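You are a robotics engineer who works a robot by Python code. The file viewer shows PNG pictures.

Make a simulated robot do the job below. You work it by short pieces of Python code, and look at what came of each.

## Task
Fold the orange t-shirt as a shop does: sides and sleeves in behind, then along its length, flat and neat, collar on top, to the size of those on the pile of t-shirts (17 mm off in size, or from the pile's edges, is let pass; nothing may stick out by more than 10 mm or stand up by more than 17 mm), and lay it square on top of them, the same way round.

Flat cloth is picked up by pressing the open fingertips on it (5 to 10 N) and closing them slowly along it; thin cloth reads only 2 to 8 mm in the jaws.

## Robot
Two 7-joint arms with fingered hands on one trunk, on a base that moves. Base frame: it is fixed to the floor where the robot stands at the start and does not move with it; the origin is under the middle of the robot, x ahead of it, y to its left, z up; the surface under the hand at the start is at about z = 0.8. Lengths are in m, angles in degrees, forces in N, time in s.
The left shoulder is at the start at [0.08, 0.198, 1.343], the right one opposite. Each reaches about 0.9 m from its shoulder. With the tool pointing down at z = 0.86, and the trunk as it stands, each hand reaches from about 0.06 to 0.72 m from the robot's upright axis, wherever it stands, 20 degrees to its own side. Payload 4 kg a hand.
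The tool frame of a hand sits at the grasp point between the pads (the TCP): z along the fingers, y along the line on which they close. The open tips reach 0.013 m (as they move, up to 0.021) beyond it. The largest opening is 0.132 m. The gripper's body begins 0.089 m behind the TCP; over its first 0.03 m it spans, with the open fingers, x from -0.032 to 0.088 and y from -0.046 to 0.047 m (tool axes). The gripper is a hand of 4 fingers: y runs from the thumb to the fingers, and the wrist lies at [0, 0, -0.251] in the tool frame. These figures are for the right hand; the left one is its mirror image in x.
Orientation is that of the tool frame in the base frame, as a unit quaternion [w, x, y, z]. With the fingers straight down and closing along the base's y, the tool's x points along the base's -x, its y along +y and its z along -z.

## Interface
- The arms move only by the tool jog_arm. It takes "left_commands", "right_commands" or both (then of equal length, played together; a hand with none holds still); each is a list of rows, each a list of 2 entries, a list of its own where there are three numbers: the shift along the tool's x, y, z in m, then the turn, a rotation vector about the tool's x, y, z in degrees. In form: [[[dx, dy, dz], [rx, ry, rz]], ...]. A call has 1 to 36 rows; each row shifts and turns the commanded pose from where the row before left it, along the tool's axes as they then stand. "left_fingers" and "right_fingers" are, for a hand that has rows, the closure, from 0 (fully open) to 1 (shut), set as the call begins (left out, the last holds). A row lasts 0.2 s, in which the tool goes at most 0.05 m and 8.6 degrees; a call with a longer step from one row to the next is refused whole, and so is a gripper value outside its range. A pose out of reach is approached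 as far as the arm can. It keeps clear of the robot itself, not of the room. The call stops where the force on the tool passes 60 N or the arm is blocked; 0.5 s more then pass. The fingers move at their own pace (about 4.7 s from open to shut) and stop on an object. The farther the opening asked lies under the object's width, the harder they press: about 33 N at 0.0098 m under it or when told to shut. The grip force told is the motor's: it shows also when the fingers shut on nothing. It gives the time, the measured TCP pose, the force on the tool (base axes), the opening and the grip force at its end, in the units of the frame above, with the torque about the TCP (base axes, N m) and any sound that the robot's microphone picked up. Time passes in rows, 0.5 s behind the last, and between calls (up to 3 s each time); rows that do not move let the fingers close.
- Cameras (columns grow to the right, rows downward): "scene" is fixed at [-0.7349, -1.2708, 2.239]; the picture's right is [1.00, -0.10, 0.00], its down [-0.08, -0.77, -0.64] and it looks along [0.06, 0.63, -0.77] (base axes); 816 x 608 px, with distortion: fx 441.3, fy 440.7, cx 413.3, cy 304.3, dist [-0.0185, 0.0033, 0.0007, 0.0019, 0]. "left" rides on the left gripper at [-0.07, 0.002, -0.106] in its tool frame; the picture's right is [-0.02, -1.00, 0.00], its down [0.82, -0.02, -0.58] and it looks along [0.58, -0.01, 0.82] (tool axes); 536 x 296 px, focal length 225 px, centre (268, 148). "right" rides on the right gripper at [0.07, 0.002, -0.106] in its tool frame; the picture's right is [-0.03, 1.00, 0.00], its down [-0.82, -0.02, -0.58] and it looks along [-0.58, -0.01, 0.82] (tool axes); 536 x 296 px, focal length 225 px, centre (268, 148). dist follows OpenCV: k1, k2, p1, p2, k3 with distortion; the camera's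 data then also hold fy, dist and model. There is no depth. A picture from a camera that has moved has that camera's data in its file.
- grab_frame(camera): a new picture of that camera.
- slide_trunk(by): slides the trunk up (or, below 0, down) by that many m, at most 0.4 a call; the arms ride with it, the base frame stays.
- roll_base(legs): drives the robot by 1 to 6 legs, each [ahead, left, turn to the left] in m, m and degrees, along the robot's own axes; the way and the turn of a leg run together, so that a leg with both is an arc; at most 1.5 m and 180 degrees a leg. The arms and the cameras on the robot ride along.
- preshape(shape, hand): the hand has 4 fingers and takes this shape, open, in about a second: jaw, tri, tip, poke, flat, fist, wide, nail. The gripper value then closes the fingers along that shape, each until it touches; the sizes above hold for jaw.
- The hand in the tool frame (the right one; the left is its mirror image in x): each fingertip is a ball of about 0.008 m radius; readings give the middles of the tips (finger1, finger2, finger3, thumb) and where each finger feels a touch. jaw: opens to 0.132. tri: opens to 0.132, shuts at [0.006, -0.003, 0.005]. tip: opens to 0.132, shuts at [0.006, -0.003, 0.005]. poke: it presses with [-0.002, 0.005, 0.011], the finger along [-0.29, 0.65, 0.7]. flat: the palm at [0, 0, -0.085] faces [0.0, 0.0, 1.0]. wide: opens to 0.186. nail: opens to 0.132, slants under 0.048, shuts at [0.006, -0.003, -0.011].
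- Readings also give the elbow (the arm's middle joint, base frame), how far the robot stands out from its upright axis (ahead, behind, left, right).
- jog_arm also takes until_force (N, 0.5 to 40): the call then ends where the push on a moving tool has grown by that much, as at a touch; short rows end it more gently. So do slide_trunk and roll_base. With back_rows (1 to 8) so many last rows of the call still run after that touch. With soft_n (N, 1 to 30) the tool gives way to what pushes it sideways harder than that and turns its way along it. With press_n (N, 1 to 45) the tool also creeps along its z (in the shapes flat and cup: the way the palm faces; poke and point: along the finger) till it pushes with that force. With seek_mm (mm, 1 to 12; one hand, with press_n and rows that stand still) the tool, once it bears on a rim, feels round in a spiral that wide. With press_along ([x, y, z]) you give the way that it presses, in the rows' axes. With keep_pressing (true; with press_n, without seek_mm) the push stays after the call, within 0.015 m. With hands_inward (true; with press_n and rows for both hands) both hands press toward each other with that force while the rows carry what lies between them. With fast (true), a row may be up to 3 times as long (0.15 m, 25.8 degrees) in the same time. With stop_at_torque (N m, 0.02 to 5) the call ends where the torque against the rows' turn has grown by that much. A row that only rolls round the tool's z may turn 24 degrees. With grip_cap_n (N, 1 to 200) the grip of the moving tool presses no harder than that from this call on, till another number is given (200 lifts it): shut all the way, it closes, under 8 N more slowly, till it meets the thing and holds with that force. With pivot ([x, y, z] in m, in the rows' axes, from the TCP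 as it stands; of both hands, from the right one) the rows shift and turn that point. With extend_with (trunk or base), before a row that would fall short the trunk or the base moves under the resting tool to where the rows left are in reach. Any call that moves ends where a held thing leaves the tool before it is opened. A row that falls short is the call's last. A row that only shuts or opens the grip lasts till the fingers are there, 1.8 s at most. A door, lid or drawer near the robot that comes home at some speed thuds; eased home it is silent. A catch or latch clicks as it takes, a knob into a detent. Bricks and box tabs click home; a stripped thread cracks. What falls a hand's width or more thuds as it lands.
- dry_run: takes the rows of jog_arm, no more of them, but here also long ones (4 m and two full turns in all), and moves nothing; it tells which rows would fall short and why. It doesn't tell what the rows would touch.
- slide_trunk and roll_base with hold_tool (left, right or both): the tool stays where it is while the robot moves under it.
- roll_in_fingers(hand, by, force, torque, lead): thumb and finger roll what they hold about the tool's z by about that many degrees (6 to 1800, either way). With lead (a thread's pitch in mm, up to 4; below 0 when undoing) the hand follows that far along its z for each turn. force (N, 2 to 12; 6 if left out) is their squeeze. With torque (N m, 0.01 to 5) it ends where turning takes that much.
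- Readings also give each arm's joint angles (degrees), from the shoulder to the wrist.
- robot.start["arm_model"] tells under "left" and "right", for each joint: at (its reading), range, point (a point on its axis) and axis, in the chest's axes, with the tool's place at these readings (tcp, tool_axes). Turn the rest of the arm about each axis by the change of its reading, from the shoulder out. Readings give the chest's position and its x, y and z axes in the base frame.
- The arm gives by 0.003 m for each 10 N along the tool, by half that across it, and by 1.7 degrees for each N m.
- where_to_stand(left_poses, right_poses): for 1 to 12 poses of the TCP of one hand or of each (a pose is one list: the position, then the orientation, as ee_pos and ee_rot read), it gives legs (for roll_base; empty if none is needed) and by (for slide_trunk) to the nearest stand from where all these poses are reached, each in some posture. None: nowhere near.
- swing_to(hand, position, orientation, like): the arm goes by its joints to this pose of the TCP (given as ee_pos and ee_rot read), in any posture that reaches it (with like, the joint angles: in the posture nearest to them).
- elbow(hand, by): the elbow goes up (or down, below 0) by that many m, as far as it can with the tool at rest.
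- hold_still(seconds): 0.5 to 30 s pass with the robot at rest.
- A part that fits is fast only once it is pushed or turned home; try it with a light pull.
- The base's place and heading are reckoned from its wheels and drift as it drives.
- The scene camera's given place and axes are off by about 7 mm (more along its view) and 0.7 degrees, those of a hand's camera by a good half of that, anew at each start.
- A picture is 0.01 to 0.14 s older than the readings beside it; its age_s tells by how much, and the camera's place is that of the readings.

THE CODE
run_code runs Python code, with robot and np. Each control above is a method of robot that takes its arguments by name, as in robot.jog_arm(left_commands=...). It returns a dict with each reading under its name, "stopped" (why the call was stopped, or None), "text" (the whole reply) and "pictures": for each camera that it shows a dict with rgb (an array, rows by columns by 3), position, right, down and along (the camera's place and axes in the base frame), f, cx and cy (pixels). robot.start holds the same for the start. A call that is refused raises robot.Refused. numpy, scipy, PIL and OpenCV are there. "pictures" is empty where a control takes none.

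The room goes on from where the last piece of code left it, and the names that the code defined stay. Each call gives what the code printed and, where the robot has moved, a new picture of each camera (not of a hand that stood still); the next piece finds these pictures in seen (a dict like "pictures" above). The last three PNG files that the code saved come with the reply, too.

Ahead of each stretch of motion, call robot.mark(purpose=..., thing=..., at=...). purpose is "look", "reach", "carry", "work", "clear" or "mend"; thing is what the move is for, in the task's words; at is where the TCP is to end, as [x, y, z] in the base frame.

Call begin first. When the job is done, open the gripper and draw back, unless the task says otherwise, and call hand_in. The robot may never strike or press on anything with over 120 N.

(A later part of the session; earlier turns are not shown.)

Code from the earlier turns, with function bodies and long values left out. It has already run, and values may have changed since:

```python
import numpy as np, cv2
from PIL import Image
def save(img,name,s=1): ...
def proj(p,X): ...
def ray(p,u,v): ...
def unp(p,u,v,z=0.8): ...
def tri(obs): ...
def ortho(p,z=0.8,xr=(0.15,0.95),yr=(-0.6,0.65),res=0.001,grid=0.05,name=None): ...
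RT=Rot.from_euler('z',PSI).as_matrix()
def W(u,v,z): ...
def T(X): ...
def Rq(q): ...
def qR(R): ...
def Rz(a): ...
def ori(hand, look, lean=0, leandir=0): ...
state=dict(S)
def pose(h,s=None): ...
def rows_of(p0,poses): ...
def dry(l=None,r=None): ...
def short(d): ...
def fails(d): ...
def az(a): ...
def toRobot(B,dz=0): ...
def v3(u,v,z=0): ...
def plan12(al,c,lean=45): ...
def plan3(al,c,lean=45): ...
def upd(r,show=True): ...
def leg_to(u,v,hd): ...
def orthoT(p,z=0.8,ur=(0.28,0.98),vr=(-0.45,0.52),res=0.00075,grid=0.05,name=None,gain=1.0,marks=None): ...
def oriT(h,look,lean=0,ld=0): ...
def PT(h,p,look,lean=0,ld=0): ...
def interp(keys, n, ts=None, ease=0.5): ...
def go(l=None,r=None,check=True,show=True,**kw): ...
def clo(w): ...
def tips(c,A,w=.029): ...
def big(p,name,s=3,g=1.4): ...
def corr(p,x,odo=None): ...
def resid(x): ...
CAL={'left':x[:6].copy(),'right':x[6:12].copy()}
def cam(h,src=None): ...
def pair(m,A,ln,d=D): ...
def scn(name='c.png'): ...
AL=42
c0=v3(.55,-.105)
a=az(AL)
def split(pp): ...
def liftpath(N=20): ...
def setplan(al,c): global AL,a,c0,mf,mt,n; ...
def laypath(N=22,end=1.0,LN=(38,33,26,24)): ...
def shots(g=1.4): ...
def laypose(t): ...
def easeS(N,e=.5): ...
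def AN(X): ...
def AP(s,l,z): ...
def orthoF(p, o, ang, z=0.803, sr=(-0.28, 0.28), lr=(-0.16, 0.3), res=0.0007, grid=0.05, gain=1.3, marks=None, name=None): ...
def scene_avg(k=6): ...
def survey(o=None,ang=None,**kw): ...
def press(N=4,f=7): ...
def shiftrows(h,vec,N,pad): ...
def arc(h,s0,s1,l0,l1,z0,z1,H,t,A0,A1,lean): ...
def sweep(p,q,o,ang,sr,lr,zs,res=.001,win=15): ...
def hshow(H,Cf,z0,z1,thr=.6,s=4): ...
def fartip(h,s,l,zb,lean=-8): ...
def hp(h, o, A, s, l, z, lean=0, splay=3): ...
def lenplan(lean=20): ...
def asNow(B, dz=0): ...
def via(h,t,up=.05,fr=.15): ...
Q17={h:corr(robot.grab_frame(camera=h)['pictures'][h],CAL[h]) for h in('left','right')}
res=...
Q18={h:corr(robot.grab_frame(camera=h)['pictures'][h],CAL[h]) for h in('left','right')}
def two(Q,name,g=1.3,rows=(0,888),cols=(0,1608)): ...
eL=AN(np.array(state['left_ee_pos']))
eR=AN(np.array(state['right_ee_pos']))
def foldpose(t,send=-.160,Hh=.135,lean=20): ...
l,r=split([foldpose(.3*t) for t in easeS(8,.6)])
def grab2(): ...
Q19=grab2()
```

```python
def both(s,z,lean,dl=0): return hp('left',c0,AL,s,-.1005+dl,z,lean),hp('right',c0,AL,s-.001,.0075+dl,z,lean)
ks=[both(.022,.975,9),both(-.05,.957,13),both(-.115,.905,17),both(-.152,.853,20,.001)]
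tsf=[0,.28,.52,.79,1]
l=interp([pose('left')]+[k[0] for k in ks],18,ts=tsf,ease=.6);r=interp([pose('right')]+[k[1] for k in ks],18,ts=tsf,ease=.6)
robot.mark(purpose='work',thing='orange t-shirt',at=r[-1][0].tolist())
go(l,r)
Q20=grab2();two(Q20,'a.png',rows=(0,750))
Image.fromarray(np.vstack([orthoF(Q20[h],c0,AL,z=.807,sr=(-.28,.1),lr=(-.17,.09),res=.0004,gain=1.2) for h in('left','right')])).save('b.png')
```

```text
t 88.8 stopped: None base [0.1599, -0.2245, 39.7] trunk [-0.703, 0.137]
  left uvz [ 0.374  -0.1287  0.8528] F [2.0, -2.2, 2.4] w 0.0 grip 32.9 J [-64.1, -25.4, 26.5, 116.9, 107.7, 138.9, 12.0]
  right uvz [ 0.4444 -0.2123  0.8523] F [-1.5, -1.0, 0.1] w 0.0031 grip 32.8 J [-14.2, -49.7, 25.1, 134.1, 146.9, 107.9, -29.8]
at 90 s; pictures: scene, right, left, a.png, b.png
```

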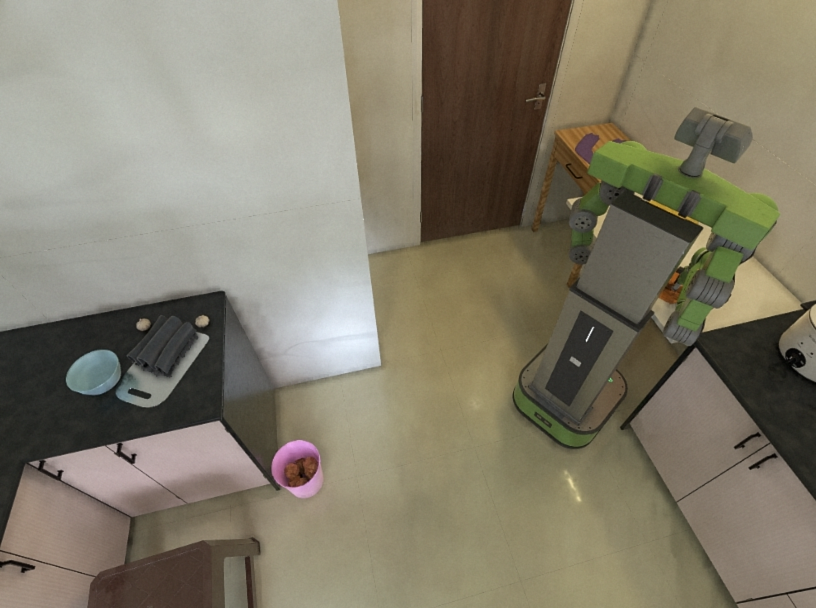

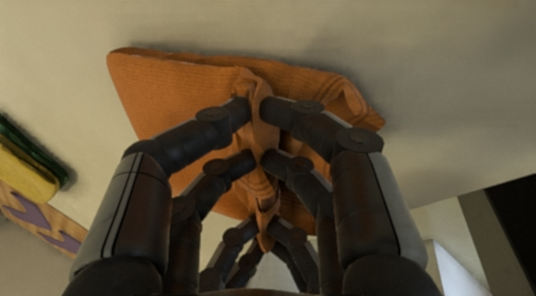

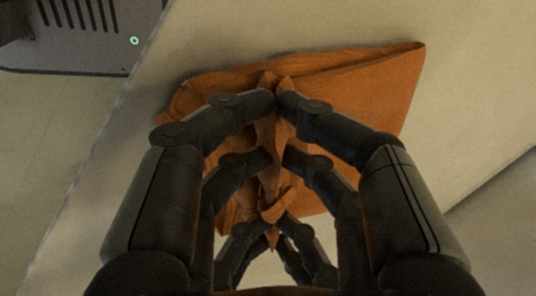

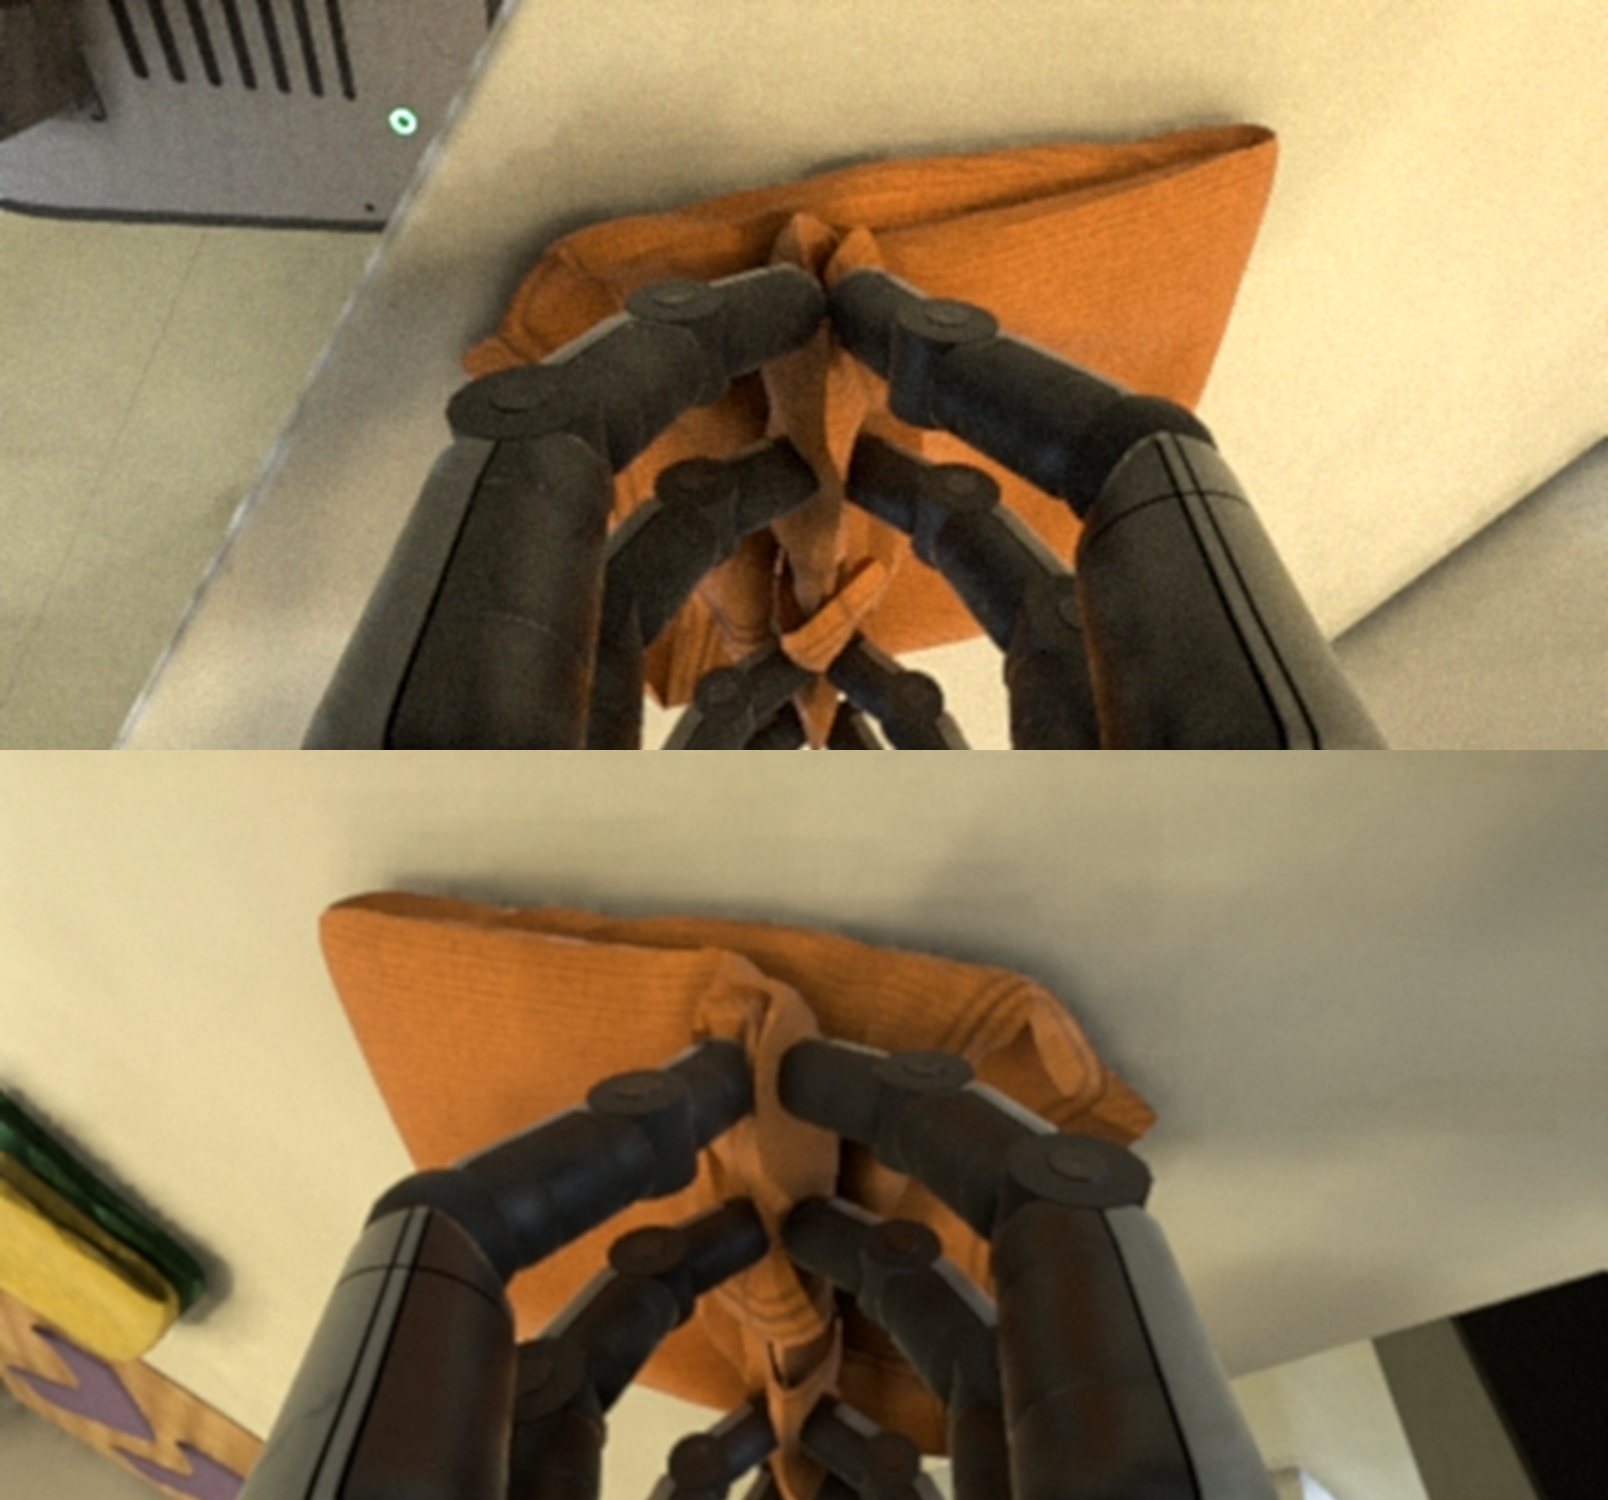

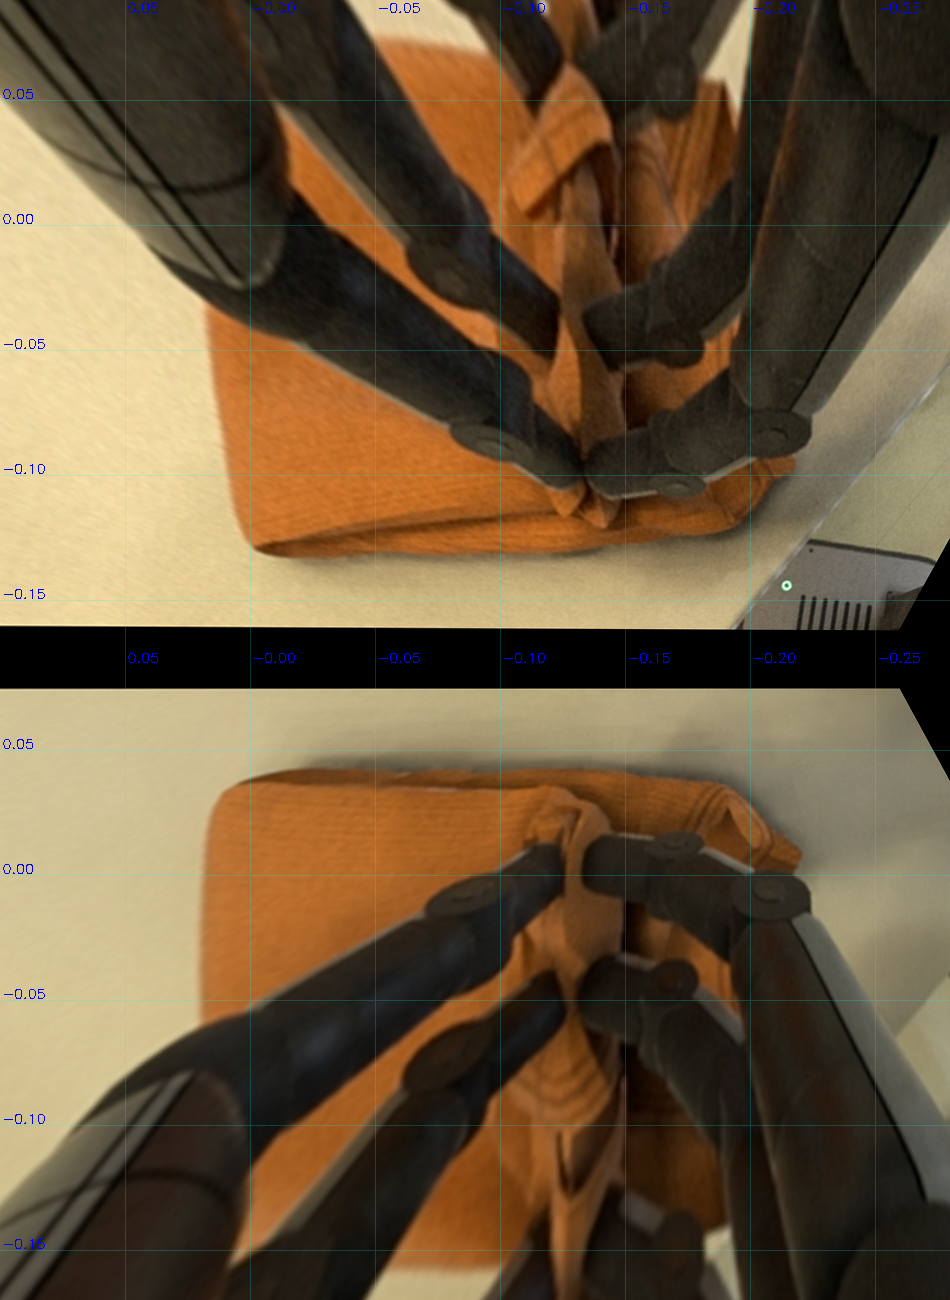

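```python
k=both(-.159,.842,20,.002)
robot.mark(purpose='work',thing='orange t-shirt',at=k[1][0].tolist())
go(interp([pose('left'),k[0]],3),interp([pose('right'),k[1]],3))
k=both(-.161,.850,18,.002)
robot.mark(purpose='clear',thing='orange t-shirt',at=k[1][0].tolist())
go(interp([pose('left'),k[0]],7),interp([pose('right'),k[1]],7),left_fingers=clo(.05),right_fingers=clo(.05))
Q21=grab2();two(Q21,'a.png',rows=(0,750))
```

```text
t 91.5 stopped: None base [0.16, -0.2244, 39.7] trunk [-0.706, 0.134]
  left uvz [ 0.3703 -0.1347  0.8412] F [1.4, -0.7, 2.7] w 0.0 grip 32.6 J [-66.3, -24.7, 23.9, 116.9, 109.2, 135.8, 16.7]
  right uvz [ 0.4388 -0.2176  0.8421] F [-0.5, -0.6, 1.3] w 0.0031 grip 33.4 J [-14.7, -50.4, 23.5, 134.0, 147.6, 105.5, -28.3]
t 93.8 stopped: None base [0.16, -0.2244, 39.7] trunk [-0.706, 0.134]
  left uvz [ 0.3683 -0.1356  0.8504] F [0.5, -0.9, 2.7] w 0.0512 grip 0.1 J [-64.3, -25.3, 26.6, 116.9, 108.9, 140.1, 12.3]
  right uvz [ 0.4372 -0.2201  0.8496] F [-0.7, -0.4, -1.3] w 0.0507 grip 0.1 J [-13.1, -50.4, 26.4, 133.5, 145.8, 111.6, -33.1]
at 94 s; pictures: scene, right, left, a.png
```

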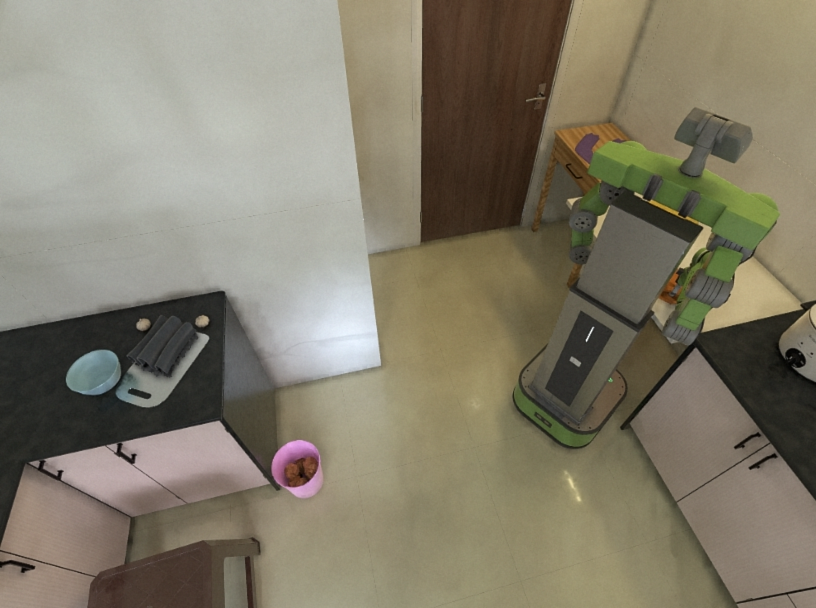

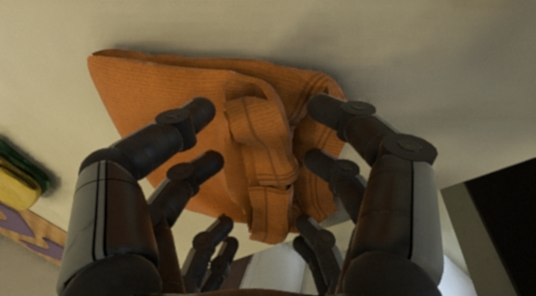

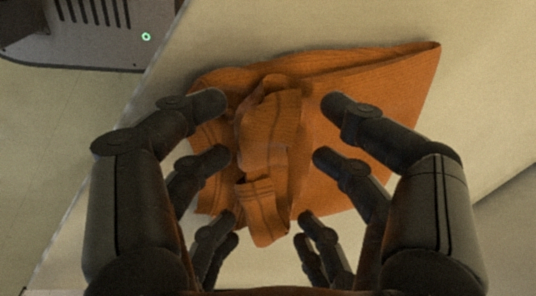

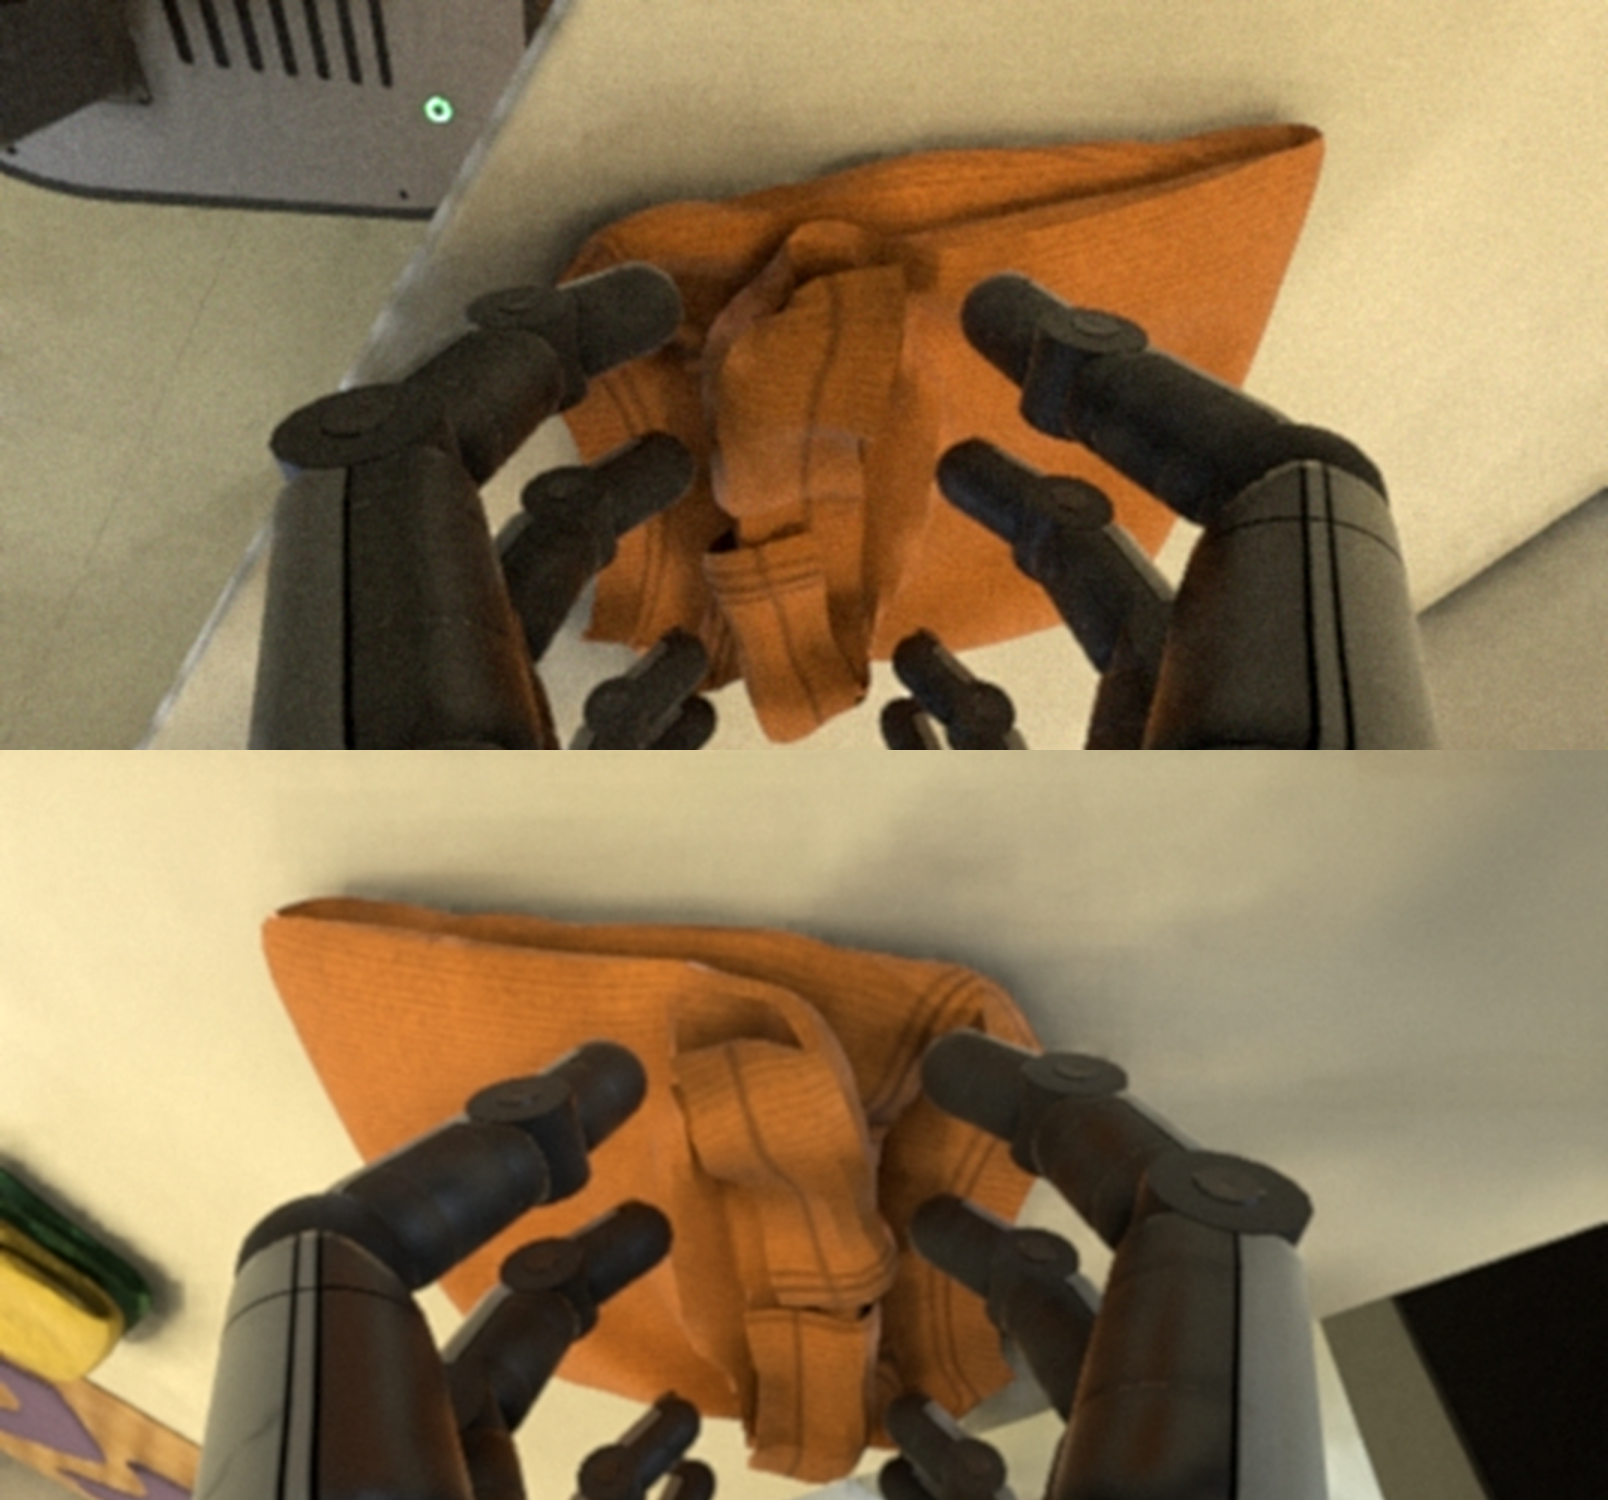

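```python
for nm,(p,q) in {'left corner':((903,265),(750,715)),'right corner':((868,695),(678,300)),'flap2 inner':((815,540),(775,548)),'crest':((705,555),(893,525)),'flap1 inner':((862,497),(747,560)),'stitch1':((808,510),(795,560)),'stitch2':((757,548),(830,553))}.items():
    X,e=tri([(Q21['left'],p[0]/3,p[1]/3),(Q21['right'],q[0]/3,q[1]/3)]);print(nm,AN(X),e)
H,Cf,ss,ls=sweep(Q21['left'],Q21['right'],c0,AL,(-.23,.03),(-.15,.07),np.arange(.8,.86,.001),win=10)
i1=hshow(H,Cf,.8,.856,s=3,thr=.55)
i2=orthoF(Q21['right'],c0,AL,z=.83,sr=(-.23,.03),lr=(-.15,.07),res=.001/3,gain=1.2)
hh=min(len(i1),len(i2));Image.fromarray(np.hstack([i1[:hh],i2[:hh]])).save('a.png')
```

```text
left corner [-0.1424 -0.1213  0.8396] [array([-0.1, -0. ]), array([-0.,  0.])]
right corner [-0.1363  0.0286  0.8391] [array([-1.7, -0.4]), array([-2.8,  0.3])]
flap2 inner [-0.1536 -0.0434  0.8332] [array([0.8, 0.1]), array([ 0.7, -0. ])]
crest [-0.182  -0.036   0.8234] [array([-0.3,  0. ]), array([-0.3, -0. ])]
flap1 inner [-0.1422 -0.0543  0.8312] [array([-1.3, -0.2]), array([-1.2,  0.1])]
stitch1 [-0.1561 -0.0515  0.8293] [array([-1.1, -0.1]), array([-1.,  0.])]
stitch2 [-0.1685 -0.0429  0.8312] [array([ 1.1, -0. ]), array([1.1, 0. ])]
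at 94 s; pictures: a.png
```

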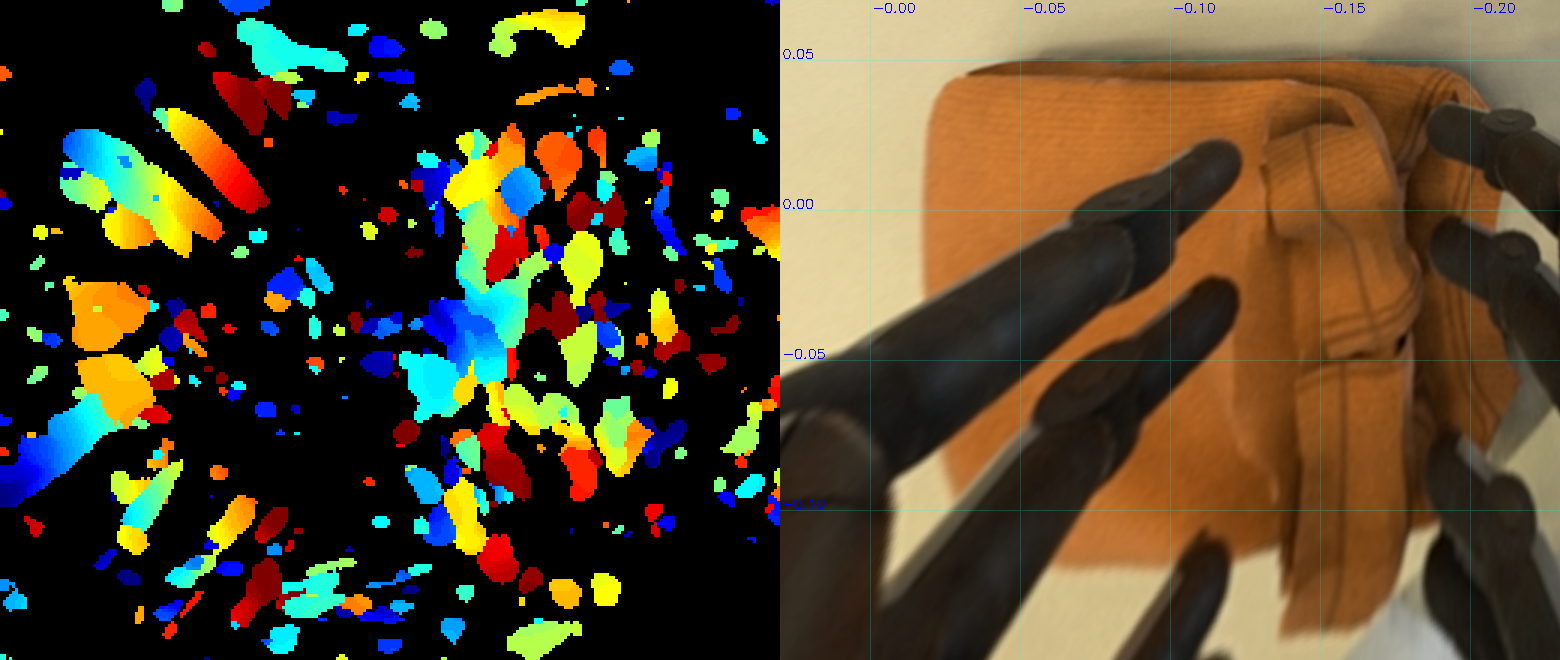

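```python
def ftip(h,o,A,s,l,zb,lean=-8,splay=3):
    p,Q=hp(h,o,A,s,l,zb+.008,lean,splay)
    tp=np.array(state[h+'_fingertips'])@Q.T;k=np.argsort(tp@(RT@az(A)))[-2:]
    return (p-tp[k].mean(0),Q)
seq=[(-.118,.836,-5),(-.135,.8265,-8),(-.185,.8215,-8),(-.228,.819,-8),(-.238,.845,-8)]
tsb=[0,.26,.38,.62,.85,1]
l=interp([pose('left')]+[ftip('left',c0,AL,s,-.098,z,ln) for s,z,ln in seq],22,ts=tsb,ease=.25)
r=interp([pose('right')]+[ftip('right',c0,AL,s,.009,z+.001,ln) for s,z,ln in seq],22,ts=tsb,ease=.25)
robot.mark(purpose='mend',thing='orange t-shirt',at=r[-1][0].tolist())
go(l,r)
Q22=grab2();two(Q22,'a.png',rows=(0,750))
```

```text
t 98.6 stopped: None base [0.1599, -0.2244, 39.7] trunk [-0.706, 0.134]
  left uvz [ 0.2851 -0.2066  0.8629] F [-1.0, -0.3, -0.4] w 0.0512 grip 0.1 J [-63.9, -32.1, 41.2, 110.2, 114.2, 165.2, 2.7]
  right uvz [ 0.353  -0.2879  0.8642] F [-0.4, 0.1, 0.4] w 0.0504 grip 0.1 J [-14.7, -67.2, 52.0, 122.0, 120.7, 151.7, -56.1]
at 99 s; pictures: scene, right, left, a.png
```

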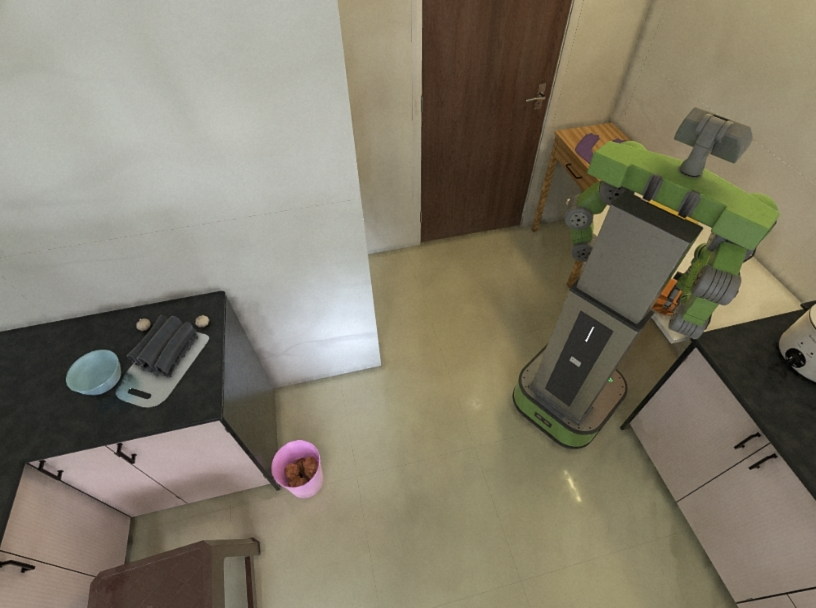

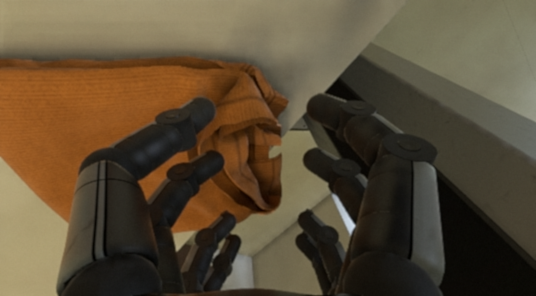

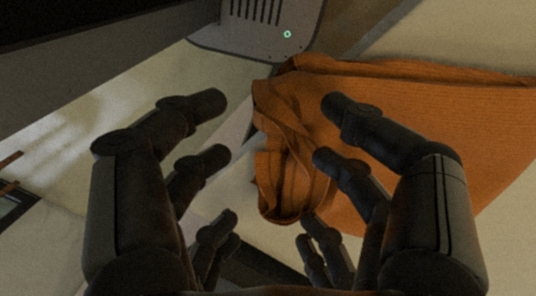

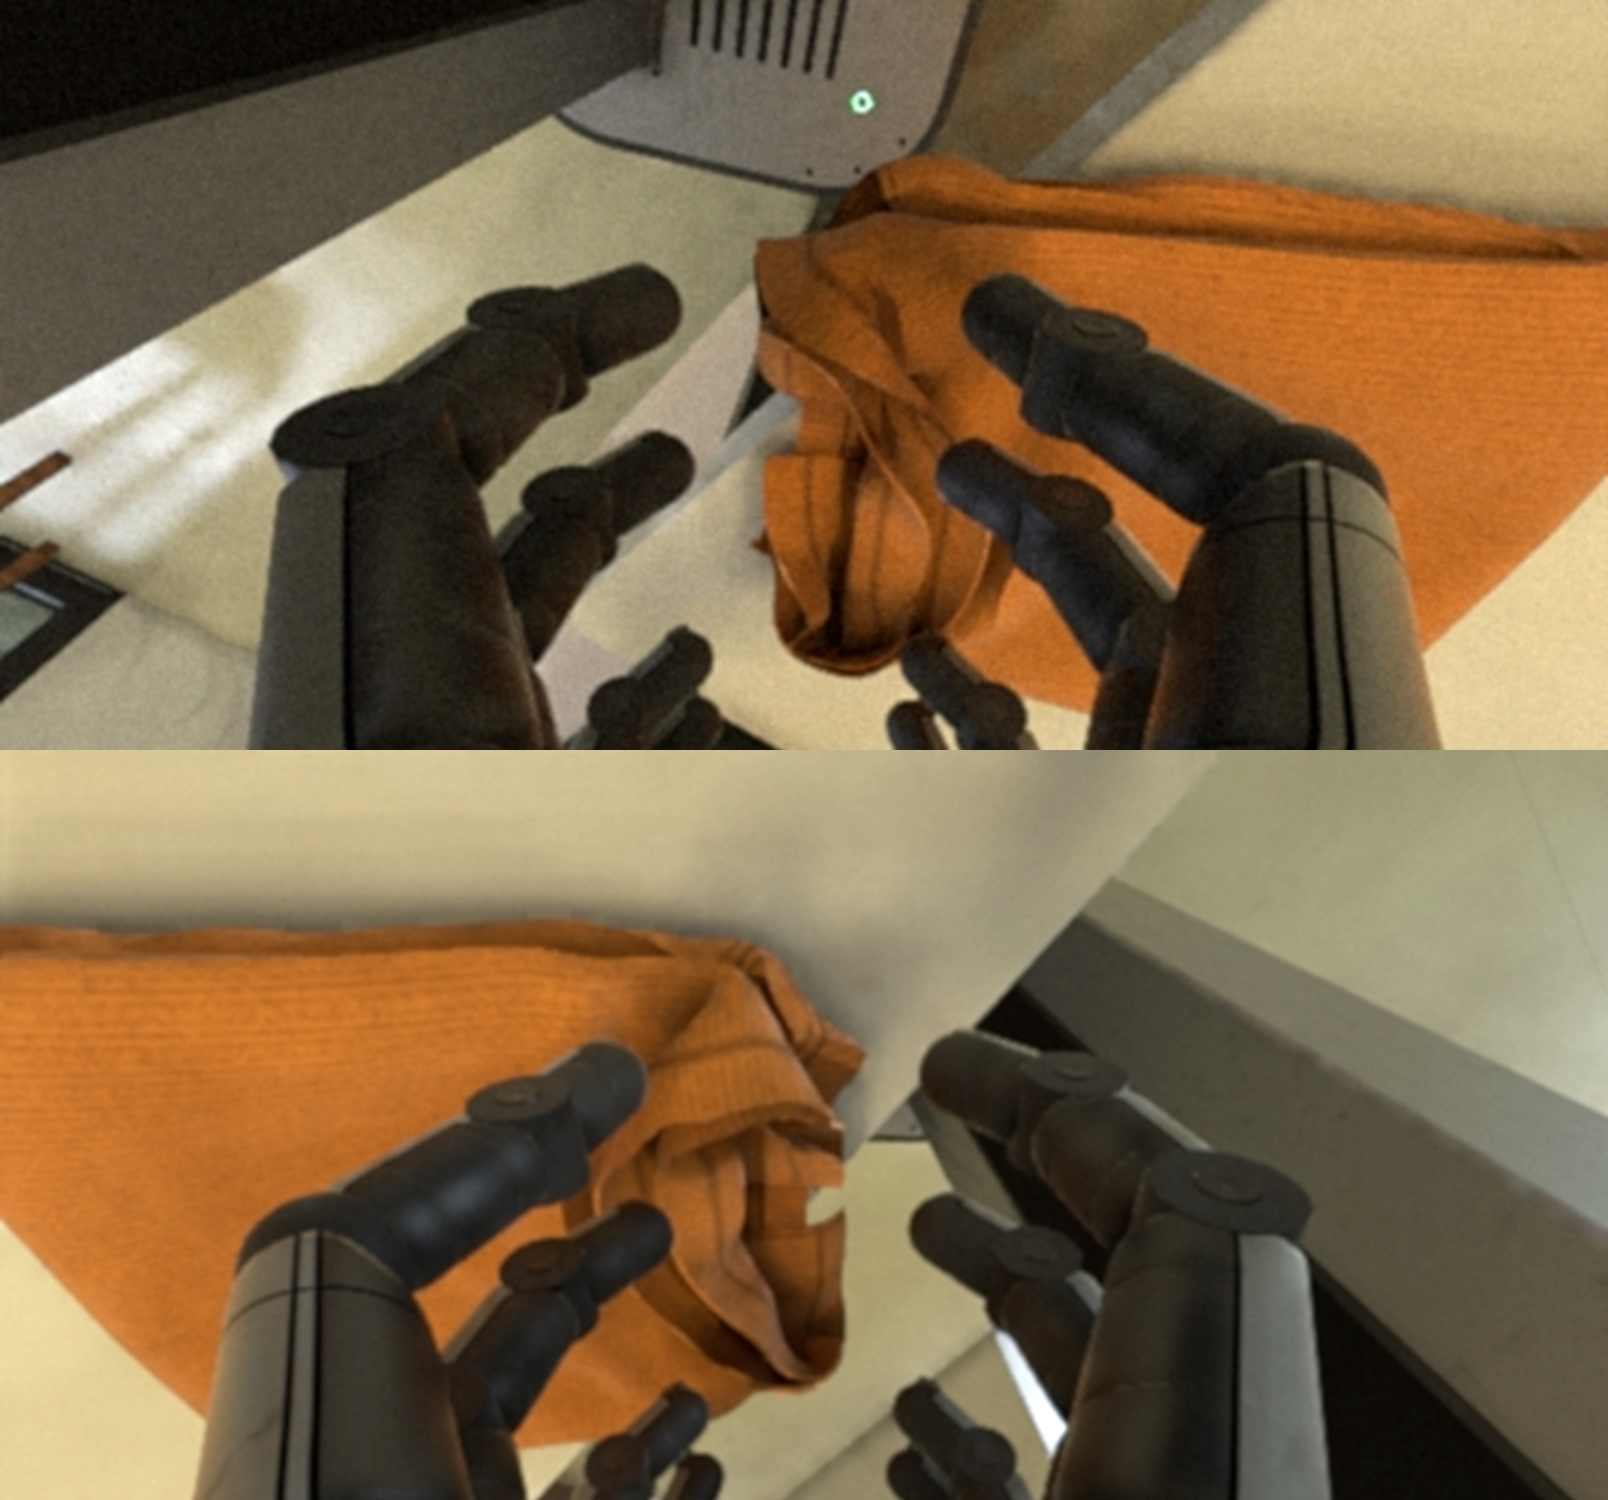

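```python
Image.fromarray(np.vstack([orthoF(Q22[h],c0,AL,z=.812,sr=(-.34,.06),lr=(-.17,.09),res=.0004,gain=1.3) for h in('left','right')])).save('b.png')
H,Cf,ss,ls=sweep(Q22['left'],Q22['right'],c0,AL,(-.31,-.1),(-.15,.07),np.arange(.795,.865,.001),win=8)
i1=hshow(H,Cf,.8,.856,s=3,thr=.6)
i2=orthoF(Q22['right'],c0,AL,z=.83,sr=(-.31,-.1),lr=(-.15,.07),res=.001/3,gain=1.4)
i3=orthoF(Q22['left'],c0,AL,z=.83,sr=(-.31,-.1),lr=(-.15,.07),res=.001/3,gain=1.5)
hh=min(len(i1),len(i2));Image.fromarray(np.hstack([i1[:hh],i2[:hh],i3[:hh]])).save('a.png')
def crop(p,box,s=6,g=1.5): 
    x0,y0,x1,y1=box;return np.array(Image.fromarray(np.clip(p['rgb'][y0:y1,x0:x1]*g,0,255).astype(np.uint8)).resize(((x1-x0)*s,(y1-y0)*s),Image.LANCZOS))
def avg2(k=5):
    o={}
    for h in('left','right'):
        ps=[robot.grab_frame(camera=h)['pictures'][h] for _ in range(k)];p=dict(ps[0]);p['rgb']=np.mean([q['rgb'] for q in ps],0).astype(np.uint8);o[h]=corr(p,CAL[h])
    return o
Q22=avg2()
Image.fromarray(np.hstack([crop(Q22['left'],(235,40,365,240),g=1.7),crop(Q22['right'],(170,40,300,240))])).save('c.png')
```

```text
at 99 s; pictures: b.png, a.png, c.png
```

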